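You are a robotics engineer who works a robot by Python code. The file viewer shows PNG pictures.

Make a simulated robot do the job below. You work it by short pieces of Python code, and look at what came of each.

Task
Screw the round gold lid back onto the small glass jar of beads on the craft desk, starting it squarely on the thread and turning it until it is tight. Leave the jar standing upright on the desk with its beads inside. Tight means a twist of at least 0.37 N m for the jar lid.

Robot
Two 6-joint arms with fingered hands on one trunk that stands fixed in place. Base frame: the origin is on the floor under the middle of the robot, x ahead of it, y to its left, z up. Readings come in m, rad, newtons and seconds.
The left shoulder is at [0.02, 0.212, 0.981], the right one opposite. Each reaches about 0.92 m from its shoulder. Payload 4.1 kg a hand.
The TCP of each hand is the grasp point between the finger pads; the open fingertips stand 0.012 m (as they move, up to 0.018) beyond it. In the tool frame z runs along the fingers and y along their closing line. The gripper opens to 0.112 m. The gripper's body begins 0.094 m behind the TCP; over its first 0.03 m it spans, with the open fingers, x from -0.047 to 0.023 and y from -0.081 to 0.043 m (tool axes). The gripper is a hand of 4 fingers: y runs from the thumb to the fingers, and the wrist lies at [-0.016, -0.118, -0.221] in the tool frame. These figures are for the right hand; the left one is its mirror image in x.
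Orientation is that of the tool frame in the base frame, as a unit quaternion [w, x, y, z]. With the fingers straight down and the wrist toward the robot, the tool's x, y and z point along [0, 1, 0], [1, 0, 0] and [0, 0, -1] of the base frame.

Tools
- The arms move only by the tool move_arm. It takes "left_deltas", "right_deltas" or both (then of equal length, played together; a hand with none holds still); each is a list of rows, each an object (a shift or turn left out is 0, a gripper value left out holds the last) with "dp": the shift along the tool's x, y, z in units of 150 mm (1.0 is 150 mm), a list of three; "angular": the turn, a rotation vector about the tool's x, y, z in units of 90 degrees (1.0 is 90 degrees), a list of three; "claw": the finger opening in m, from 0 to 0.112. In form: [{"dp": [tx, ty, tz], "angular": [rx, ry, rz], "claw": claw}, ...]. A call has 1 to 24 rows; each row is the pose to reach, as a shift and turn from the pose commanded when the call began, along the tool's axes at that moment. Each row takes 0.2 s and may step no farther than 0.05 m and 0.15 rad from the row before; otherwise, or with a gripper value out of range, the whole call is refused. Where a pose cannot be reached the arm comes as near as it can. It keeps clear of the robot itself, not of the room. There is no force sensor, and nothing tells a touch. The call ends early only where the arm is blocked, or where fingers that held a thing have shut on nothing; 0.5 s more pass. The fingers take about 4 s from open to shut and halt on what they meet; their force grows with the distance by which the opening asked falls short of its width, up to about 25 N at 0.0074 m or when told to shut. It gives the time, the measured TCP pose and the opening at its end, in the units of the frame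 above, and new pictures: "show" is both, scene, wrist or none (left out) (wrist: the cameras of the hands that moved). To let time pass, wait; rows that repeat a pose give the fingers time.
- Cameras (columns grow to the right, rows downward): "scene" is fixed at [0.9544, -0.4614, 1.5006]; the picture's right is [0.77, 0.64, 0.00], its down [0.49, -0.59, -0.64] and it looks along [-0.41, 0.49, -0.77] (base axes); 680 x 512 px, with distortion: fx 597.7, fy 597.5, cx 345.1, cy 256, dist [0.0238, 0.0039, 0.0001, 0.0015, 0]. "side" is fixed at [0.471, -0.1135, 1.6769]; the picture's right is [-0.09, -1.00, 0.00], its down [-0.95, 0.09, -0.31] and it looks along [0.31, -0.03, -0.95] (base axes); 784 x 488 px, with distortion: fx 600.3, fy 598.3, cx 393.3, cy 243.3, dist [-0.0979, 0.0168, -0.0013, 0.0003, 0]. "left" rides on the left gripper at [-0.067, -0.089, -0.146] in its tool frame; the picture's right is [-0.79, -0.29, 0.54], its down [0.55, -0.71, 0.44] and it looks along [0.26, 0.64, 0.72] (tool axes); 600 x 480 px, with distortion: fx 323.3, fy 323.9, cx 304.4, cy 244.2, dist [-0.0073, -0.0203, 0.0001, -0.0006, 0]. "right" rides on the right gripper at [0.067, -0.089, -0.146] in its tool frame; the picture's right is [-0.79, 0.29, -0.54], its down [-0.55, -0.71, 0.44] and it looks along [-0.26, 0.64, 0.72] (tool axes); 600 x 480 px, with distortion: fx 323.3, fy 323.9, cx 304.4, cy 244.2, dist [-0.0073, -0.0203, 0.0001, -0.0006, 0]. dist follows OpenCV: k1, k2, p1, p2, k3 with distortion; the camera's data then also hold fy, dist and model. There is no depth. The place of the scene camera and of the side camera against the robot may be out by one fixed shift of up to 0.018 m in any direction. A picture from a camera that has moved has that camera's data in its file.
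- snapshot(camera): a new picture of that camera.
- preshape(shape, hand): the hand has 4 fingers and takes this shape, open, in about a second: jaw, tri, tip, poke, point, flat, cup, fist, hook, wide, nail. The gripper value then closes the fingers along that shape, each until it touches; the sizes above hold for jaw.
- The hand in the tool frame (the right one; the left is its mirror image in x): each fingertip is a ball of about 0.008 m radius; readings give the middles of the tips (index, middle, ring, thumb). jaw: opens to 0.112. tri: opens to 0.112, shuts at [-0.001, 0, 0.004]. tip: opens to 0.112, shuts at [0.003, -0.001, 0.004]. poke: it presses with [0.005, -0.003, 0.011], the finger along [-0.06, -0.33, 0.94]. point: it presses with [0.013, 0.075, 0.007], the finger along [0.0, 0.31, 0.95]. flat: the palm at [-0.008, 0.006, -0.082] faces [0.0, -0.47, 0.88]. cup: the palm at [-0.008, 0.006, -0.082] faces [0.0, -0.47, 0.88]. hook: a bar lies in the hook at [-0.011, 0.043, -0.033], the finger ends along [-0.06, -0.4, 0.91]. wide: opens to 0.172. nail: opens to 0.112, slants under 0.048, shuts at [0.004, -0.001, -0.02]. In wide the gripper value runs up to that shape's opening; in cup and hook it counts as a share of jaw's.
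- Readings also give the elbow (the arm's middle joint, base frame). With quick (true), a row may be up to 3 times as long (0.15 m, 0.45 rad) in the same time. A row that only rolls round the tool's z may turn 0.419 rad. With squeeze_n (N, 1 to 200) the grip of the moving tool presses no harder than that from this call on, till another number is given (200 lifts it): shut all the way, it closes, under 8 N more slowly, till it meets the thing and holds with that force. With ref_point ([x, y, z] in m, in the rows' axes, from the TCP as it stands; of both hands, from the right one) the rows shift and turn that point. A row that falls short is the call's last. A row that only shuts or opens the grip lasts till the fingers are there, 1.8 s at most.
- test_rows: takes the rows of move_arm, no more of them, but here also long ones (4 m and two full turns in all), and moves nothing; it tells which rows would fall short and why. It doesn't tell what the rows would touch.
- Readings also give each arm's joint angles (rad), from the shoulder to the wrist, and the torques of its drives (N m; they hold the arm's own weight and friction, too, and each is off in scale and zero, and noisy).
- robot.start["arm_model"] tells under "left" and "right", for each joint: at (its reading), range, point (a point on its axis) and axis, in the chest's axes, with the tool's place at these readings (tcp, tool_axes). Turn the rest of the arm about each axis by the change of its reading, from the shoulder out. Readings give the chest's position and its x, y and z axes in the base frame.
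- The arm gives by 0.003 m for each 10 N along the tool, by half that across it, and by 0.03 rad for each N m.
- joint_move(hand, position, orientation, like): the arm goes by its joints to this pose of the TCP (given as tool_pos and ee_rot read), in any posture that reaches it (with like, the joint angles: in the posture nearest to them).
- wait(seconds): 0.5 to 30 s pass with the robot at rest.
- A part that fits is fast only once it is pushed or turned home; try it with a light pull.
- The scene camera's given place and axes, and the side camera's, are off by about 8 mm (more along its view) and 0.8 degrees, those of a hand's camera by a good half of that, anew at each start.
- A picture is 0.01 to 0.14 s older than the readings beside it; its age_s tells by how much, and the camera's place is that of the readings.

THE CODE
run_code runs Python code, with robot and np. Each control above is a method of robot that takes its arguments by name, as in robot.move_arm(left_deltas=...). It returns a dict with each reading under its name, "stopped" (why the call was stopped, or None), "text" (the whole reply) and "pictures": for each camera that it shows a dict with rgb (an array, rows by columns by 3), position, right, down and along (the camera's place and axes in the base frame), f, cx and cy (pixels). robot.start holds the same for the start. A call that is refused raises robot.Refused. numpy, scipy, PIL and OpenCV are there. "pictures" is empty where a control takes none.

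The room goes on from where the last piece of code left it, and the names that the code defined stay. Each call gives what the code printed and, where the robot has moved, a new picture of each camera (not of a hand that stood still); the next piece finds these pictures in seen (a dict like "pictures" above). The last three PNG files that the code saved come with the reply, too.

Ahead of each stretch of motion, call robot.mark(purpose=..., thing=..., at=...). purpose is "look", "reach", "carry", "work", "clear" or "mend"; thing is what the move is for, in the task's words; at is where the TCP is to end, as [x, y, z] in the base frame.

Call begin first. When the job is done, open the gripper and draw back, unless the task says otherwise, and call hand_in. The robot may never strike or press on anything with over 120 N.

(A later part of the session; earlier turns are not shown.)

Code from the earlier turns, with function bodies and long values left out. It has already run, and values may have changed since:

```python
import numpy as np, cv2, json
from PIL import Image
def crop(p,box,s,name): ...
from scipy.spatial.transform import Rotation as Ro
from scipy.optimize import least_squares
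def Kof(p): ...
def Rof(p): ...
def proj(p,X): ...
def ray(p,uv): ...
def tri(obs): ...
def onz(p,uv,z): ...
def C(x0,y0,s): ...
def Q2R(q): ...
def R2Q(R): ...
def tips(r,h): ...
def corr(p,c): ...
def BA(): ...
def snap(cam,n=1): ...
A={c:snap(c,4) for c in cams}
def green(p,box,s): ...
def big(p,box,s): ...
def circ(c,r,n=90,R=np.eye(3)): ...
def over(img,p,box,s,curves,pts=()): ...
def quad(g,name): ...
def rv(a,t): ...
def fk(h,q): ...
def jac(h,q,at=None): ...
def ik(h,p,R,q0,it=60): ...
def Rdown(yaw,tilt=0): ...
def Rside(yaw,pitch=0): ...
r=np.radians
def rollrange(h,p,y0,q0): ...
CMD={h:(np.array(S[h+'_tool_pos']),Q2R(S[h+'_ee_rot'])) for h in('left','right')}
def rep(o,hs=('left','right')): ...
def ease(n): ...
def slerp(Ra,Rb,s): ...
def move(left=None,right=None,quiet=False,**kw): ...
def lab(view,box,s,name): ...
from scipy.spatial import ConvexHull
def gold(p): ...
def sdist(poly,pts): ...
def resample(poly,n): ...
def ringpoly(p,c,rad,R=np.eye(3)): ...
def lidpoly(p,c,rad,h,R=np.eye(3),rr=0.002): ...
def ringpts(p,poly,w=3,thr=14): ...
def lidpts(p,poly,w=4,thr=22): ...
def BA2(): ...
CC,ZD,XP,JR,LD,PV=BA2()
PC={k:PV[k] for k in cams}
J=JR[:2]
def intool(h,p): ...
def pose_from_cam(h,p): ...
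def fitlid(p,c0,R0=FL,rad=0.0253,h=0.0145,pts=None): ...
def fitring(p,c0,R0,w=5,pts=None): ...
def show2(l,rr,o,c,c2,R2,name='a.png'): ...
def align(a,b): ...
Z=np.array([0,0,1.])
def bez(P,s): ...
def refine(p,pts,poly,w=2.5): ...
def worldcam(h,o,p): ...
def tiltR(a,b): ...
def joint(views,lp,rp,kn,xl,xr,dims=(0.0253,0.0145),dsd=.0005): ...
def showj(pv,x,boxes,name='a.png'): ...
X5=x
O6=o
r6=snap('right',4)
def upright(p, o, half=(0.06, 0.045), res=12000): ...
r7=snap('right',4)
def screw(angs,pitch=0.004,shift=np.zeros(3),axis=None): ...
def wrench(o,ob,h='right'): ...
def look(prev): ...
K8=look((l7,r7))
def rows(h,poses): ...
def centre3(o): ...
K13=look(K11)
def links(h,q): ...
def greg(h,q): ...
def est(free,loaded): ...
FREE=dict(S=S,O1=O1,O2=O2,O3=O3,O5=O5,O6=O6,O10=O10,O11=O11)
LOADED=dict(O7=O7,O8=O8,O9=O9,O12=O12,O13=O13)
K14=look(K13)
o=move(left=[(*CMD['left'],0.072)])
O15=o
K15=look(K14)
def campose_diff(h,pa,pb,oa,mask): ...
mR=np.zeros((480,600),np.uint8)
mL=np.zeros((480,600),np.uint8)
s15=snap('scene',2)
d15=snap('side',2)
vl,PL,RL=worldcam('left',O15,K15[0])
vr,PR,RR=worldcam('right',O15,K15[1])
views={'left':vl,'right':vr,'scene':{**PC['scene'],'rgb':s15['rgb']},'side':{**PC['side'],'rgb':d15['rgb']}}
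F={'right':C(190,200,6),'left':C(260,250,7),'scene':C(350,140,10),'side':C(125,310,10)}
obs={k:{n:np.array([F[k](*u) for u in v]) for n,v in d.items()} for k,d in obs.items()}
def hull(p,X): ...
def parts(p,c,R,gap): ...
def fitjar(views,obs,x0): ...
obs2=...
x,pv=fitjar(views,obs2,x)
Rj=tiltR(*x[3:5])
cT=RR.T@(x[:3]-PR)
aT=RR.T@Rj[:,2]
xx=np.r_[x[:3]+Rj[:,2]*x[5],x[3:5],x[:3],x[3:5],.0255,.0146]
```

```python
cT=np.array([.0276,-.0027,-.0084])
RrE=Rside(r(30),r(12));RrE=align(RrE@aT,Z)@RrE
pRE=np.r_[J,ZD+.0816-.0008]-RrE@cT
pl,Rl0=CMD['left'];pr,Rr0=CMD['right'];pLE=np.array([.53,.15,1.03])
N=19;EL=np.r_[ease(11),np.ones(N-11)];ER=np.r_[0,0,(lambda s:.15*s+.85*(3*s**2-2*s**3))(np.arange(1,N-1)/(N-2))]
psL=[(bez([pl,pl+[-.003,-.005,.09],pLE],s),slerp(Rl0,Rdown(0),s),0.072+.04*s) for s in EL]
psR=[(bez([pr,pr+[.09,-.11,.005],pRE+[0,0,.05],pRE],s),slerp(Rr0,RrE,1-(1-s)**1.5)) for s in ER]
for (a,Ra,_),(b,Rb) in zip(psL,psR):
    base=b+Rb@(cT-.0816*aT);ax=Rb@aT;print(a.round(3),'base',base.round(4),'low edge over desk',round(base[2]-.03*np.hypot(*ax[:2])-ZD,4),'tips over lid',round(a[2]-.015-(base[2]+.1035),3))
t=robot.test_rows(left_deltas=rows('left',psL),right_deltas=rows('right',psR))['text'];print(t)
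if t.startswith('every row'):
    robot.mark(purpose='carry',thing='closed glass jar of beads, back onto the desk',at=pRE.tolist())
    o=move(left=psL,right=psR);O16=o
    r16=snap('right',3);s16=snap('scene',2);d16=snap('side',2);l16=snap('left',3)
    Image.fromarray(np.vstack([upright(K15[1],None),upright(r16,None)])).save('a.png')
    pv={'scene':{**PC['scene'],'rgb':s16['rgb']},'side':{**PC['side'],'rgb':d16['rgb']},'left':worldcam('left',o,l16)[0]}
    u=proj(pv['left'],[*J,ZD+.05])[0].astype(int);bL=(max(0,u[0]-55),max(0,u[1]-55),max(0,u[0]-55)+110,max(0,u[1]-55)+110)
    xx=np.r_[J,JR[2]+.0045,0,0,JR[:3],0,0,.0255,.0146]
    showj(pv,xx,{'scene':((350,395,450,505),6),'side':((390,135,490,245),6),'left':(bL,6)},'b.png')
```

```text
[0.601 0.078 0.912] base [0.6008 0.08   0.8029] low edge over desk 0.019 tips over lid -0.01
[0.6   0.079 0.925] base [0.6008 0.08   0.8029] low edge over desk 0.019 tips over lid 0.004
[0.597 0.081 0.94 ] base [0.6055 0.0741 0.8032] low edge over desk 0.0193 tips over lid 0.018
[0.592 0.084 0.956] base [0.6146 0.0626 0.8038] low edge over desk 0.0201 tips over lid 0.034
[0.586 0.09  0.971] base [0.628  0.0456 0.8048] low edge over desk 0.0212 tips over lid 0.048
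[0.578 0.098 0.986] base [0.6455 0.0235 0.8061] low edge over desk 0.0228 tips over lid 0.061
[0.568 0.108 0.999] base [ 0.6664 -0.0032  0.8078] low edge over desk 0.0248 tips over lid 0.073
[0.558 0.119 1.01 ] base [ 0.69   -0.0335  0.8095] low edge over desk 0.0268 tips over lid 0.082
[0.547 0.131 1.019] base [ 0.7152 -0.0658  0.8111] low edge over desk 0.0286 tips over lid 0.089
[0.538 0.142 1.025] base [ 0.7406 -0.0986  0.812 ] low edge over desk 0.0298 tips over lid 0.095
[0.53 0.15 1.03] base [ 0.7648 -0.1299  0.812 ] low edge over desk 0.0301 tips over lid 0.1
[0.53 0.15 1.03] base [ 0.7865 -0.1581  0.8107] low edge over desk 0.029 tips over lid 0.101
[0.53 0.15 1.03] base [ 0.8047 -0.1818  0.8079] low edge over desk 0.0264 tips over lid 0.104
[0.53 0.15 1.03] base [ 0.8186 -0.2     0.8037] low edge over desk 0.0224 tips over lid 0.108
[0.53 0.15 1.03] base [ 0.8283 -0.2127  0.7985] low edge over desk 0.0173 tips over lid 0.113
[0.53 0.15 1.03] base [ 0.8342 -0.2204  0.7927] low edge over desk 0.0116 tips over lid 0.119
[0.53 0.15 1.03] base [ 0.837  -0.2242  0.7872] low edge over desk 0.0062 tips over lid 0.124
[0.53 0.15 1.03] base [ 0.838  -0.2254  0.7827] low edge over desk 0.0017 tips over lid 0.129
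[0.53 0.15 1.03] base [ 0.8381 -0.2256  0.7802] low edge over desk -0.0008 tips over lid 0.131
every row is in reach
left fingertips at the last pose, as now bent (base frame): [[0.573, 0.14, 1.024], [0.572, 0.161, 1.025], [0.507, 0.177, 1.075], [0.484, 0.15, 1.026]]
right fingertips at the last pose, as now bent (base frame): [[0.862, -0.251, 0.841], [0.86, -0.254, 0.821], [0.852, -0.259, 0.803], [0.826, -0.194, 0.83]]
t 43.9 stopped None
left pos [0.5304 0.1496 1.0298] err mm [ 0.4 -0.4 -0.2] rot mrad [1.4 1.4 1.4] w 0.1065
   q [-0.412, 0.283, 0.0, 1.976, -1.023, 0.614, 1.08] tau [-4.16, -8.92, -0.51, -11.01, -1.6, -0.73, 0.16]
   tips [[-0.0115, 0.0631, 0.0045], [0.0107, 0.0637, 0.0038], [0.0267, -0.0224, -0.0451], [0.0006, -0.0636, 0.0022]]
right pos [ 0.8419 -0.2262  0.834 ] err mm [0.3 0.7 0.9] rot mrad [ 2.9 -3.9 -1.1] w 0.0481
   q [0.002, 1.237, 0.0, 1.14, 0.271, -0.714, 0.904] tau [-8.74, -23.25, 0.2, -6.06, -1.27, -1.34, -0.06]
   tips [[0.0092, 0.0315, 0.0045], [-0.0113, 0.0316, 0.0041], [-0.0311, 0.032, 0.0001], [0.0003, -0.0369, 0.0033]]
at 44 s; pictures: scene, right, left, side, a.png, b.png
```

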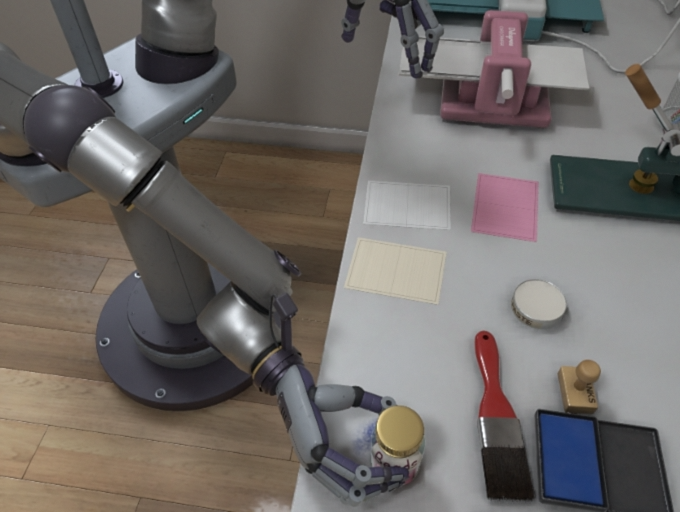

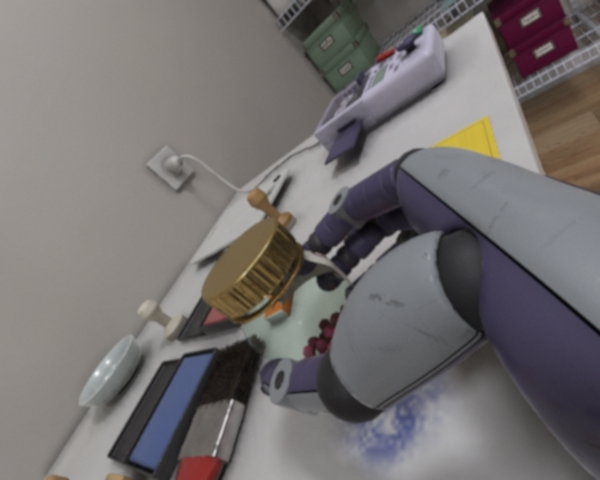

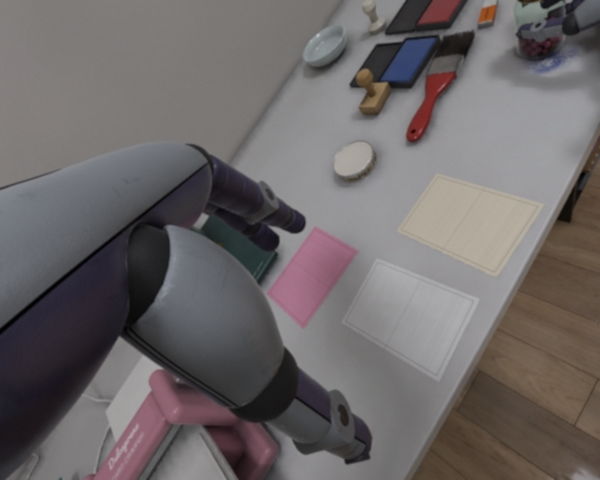

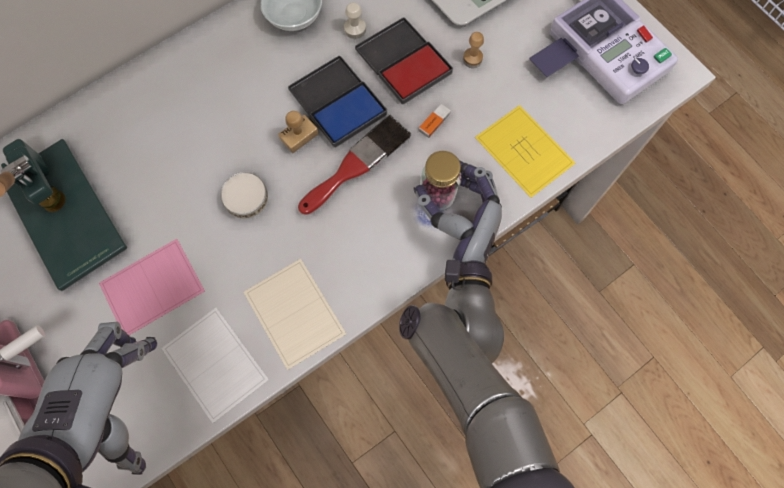

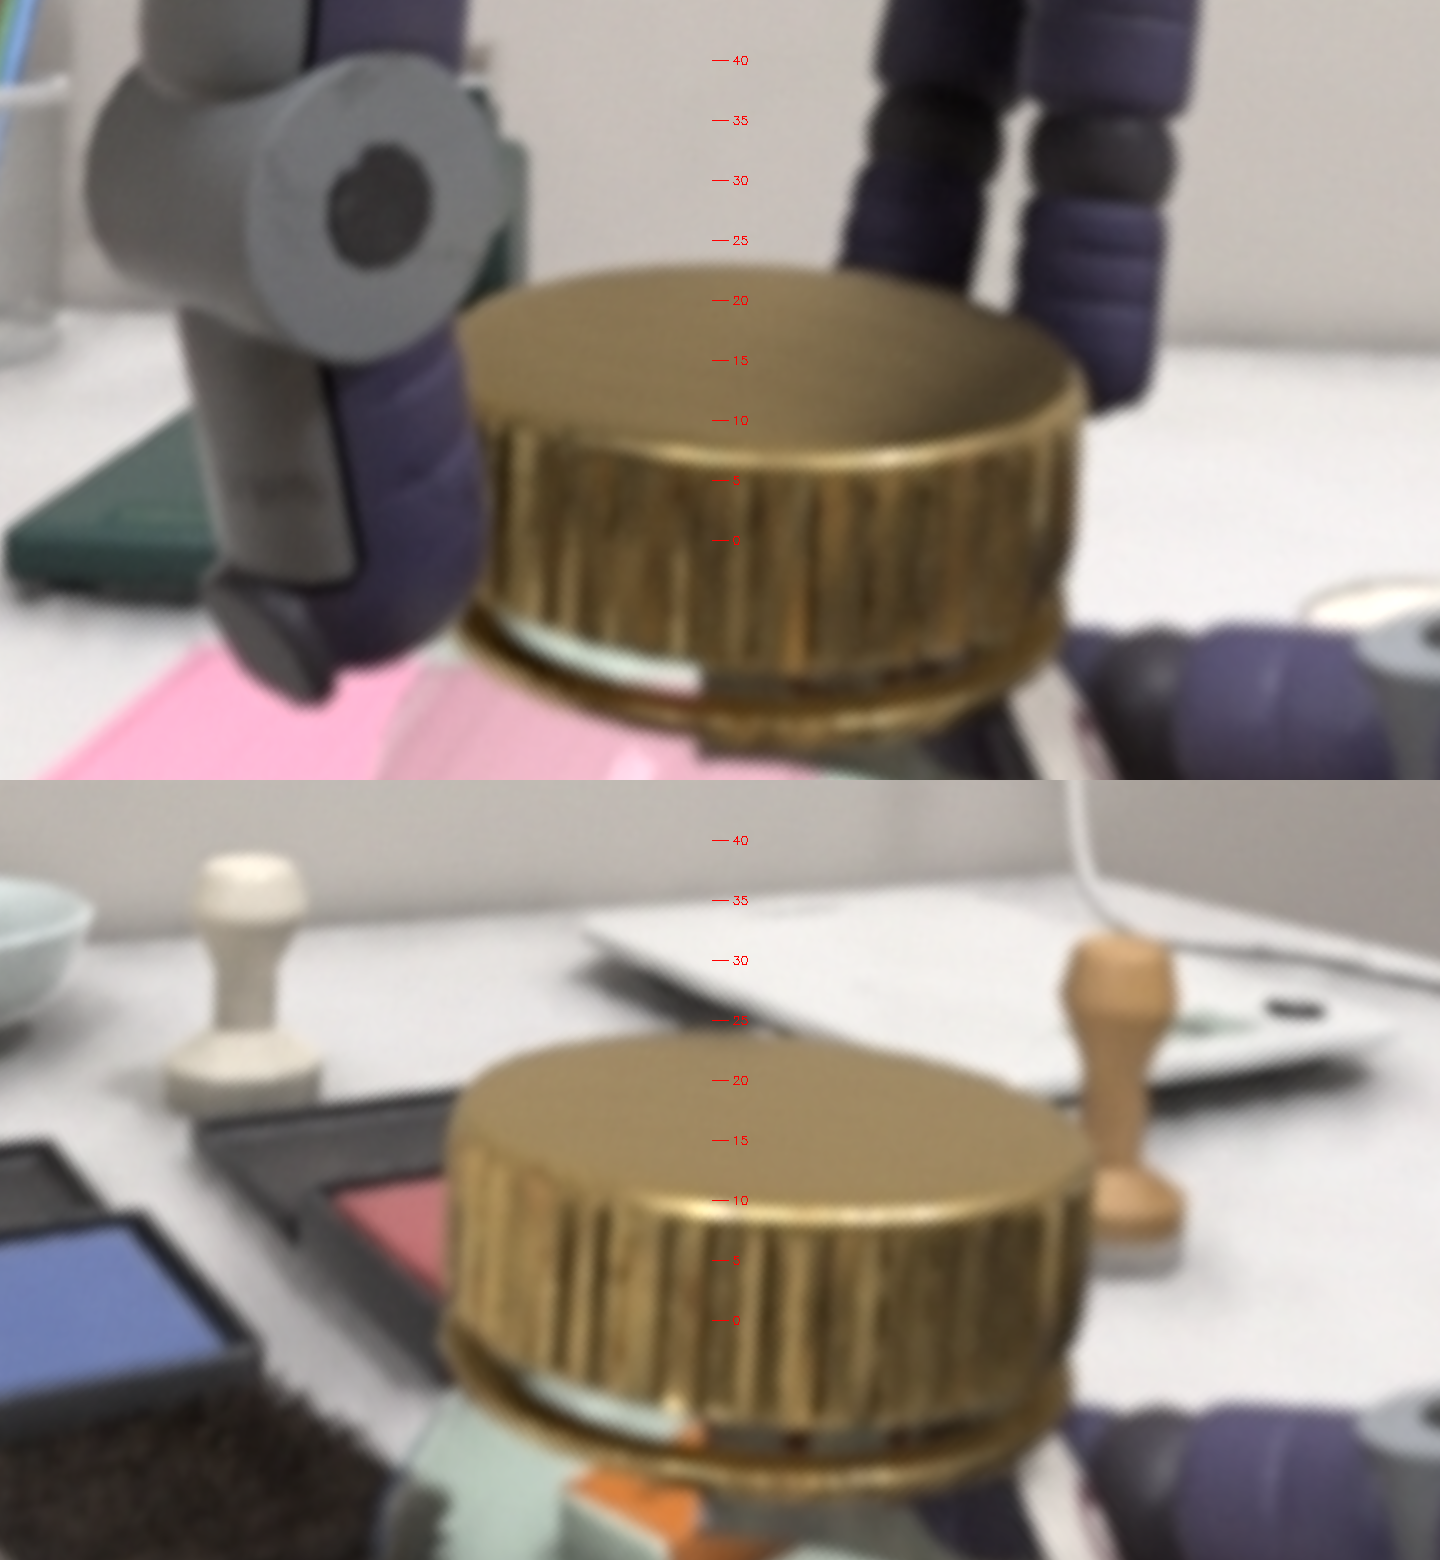

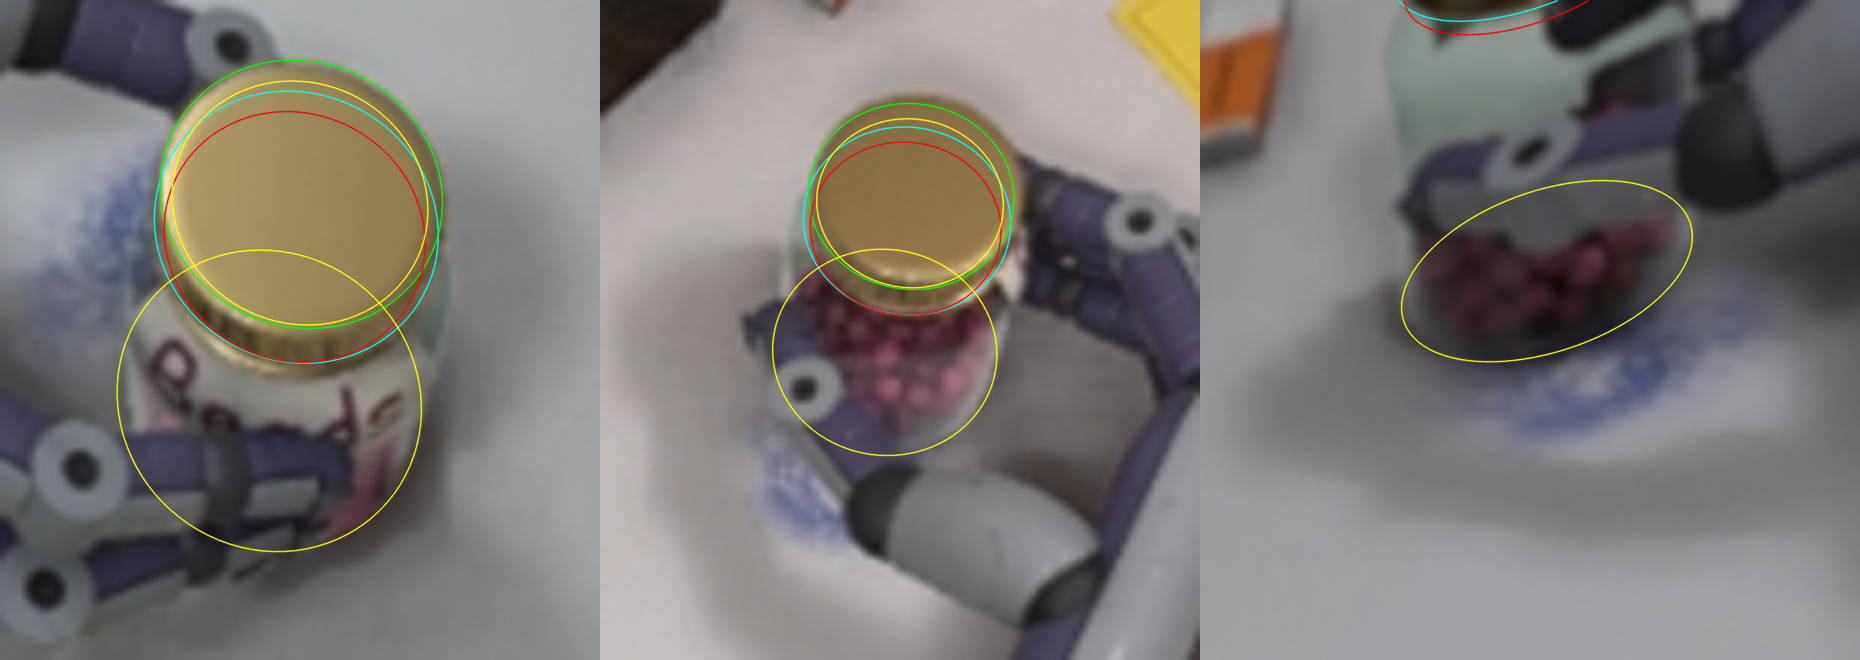

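```python
pr,Rr0=CMD['right'];back=-np.array([np.cos(r(30)),np.sin(r(30)),0]);pEnd=pr+back*.14+[0,0,.07]
robot.mark(purpose='clear',thing='closed glass jar of beads',at=pEnd.tolist())
o=move(right=[(pr,Rr0,0.088)])
if o['right_gripper_width']>0.074:
    o=move(right=[(bez([pr,pr+back*.09+[0,0,.005],pEnd],s),Rr0,0.112) for s in ease(8)]);O17=o
    r17=snap('right',3);s17=snap('scene',2);d17=snap('side',2)
    pv={'scene':{**PC['scene'],'rgb':s17['rgb']},'side':{**PC['side'],'rgb':d17['rgb']},'right':worldcam('right',o,r17)[0]}
    u=proj(pv['right'],[*J,ZD+.07])[0].astype(int);bR=(u[0]-55,min(370,u[1]-55),u[0]+55,min(370,u[1]-55)+110)
    Image.fromarray(np.hstack([big(pv[k],b,6) for k,b in(('scene',(350,395,450,505)),('side',(390,135,490,245)),('right',bR))])).save('a.png')
    D=[np.abs(a['rgb']/a['rgb'].mean()-b['rgb']/b['rgb'].mean()).max(2)*300 for a,b in((s17,A['scene']),(d17,A['side']))]
    Image.fromarray(np.hstack([D[0],np.pad(D[1],((0,24),(0,0)))]).clip(0,255).astype(np.uint8)).save('b.png')
```

```text
t 45.2 stopped None
left pos [0.5303 0.1496 1.0298] err mm [ 0.3 -0.4 -0.2] rot mrad [1.4 1.4 1.4] w 0.1065
   q [-0.412, 0.283, 0.0, 1.976, -1.023, 0.614, 1.08] tau [-4.11, -9.01, -0.69, -10.77, -1.63, -0.71, 0.15]
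   tips [[-0.0115, 0.0631, 0.0045], [0.0107, 0.0637, 0.0038], [0.0267, -0.0224, -0.0451], [0.0006, -0.0636, 0.0022]]
right pos [ 0.8419 -0.2264  0.8342] err mm [0.3 0.5 1.1] rot mrad [ 2.9 -3.9 -1.1] w 0.0891
   q [0.002, 1.237, 0.0, 1.14, 0.271, -0.714, 0.904] tau [-8.85, -22.08, 0.07, -4.98, -1.06, -1.12, -0.08]
   tips [[0.0116, 0.0512, 0.0055], [-0.0108, 0.0506, 0.0052], [-0.0331, 0.053, 0.0004], [-0.0001, -0.0532, 0.0029]]
t 47.3 stopped None
left pos [0.5303 0.1497 1.0298] err mm [ 0.3 -0.3 -0.2] rot mrad [1.4 1.4 1.4] w 0.1065
   q [-0.412, 0.283, 0.0, 1.976, -1.023, 0.614, 1.08] tau [-4.05, -9.07, -0.64, -10.49, -1.71, -0.72, 0.19]
   tips [[-0.0115, 0.0631, 0.0045], [0.0107, 0.0637, 0.0038], [0.0267, -0.0224, -0.0451], [0.0006, -0.0636, 0.0022]]
right pos [ 0.7202 -0.2964  0.9031] err mm [-0.1  0.5  0. ] rot mrad [ 2.2 -1.2 -1.2] w 0.11
   q [0.089, 0.84, 0.0, 1.819, 0.108, -0.979, 1.04] tau [-7.2, -18.38, 0.22, -3.82, -0.94, -1.21, -0.09]
   tips [[0.0122, 0.0613, 0.0035], [-0.0115, 0.0631, 0.0052], [-0.0349, 0.0644, 0.0001], [-0.0011, -0.0646, 0.0021]]
at 47 s; pictures: scene, right, side, a.png, b.png
```

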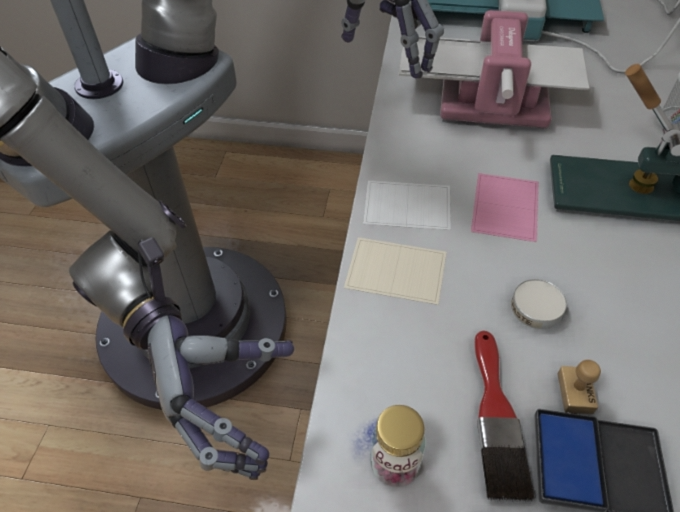

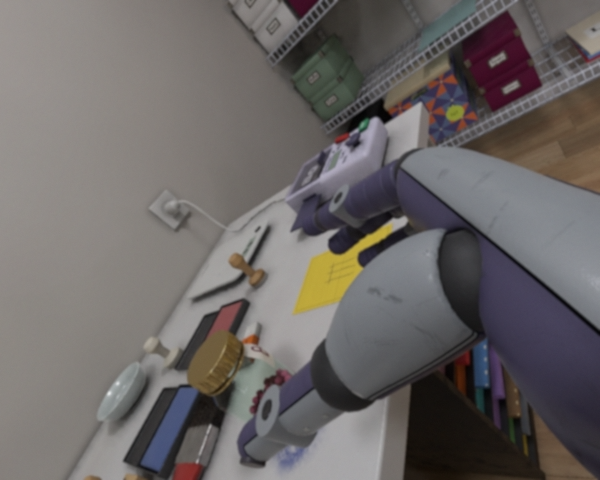

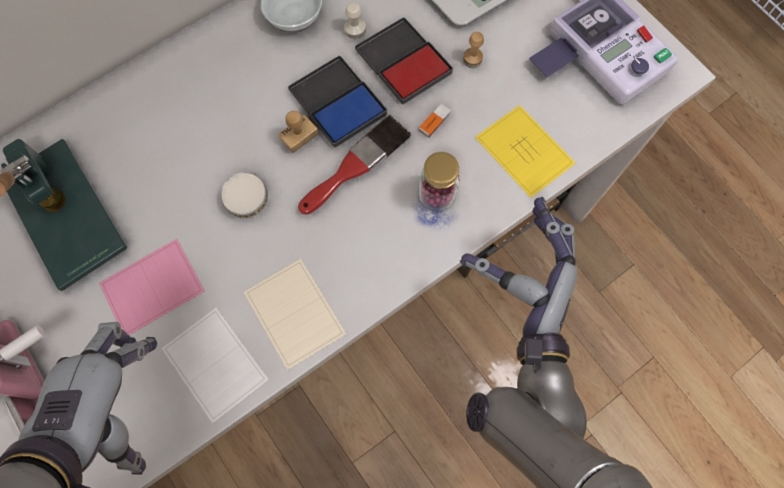

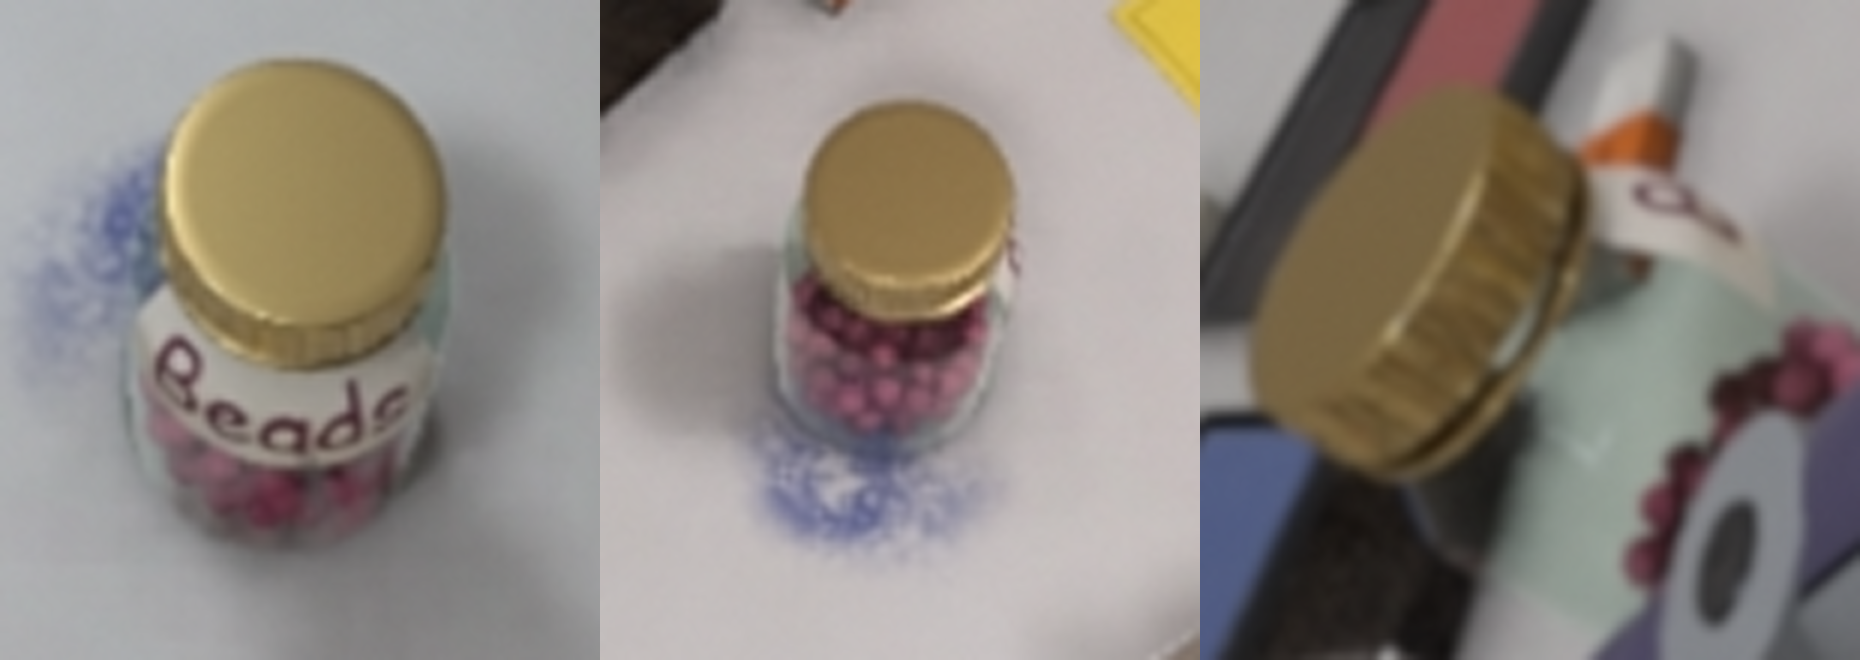

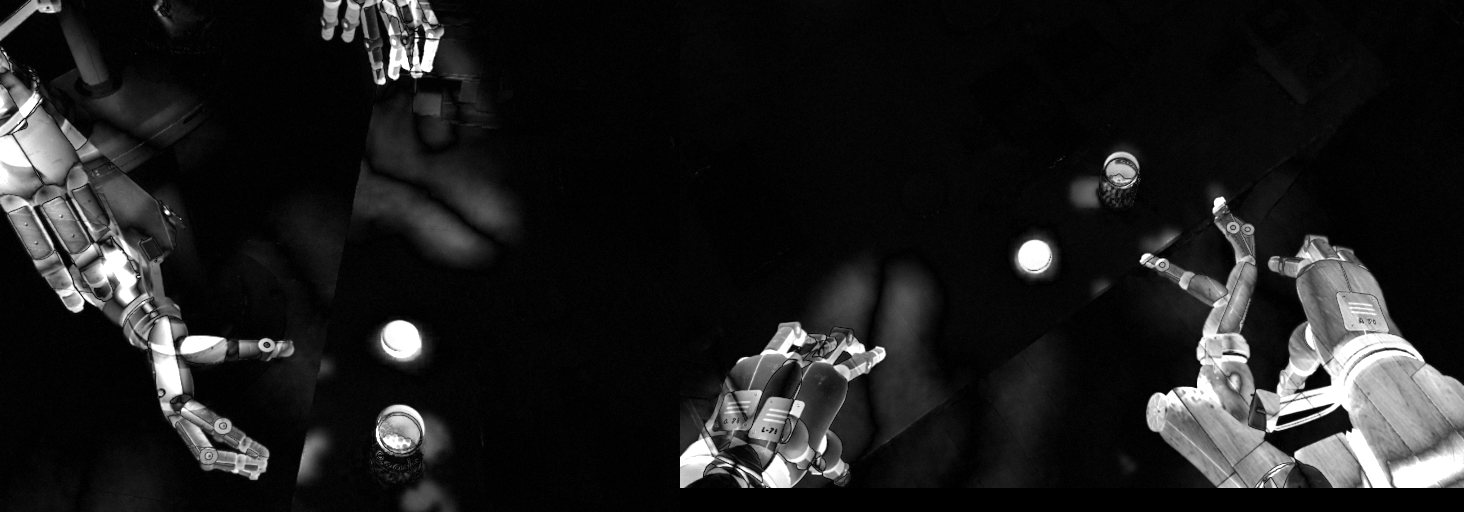

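Request:
hand_in()

```text
Handed in.
```

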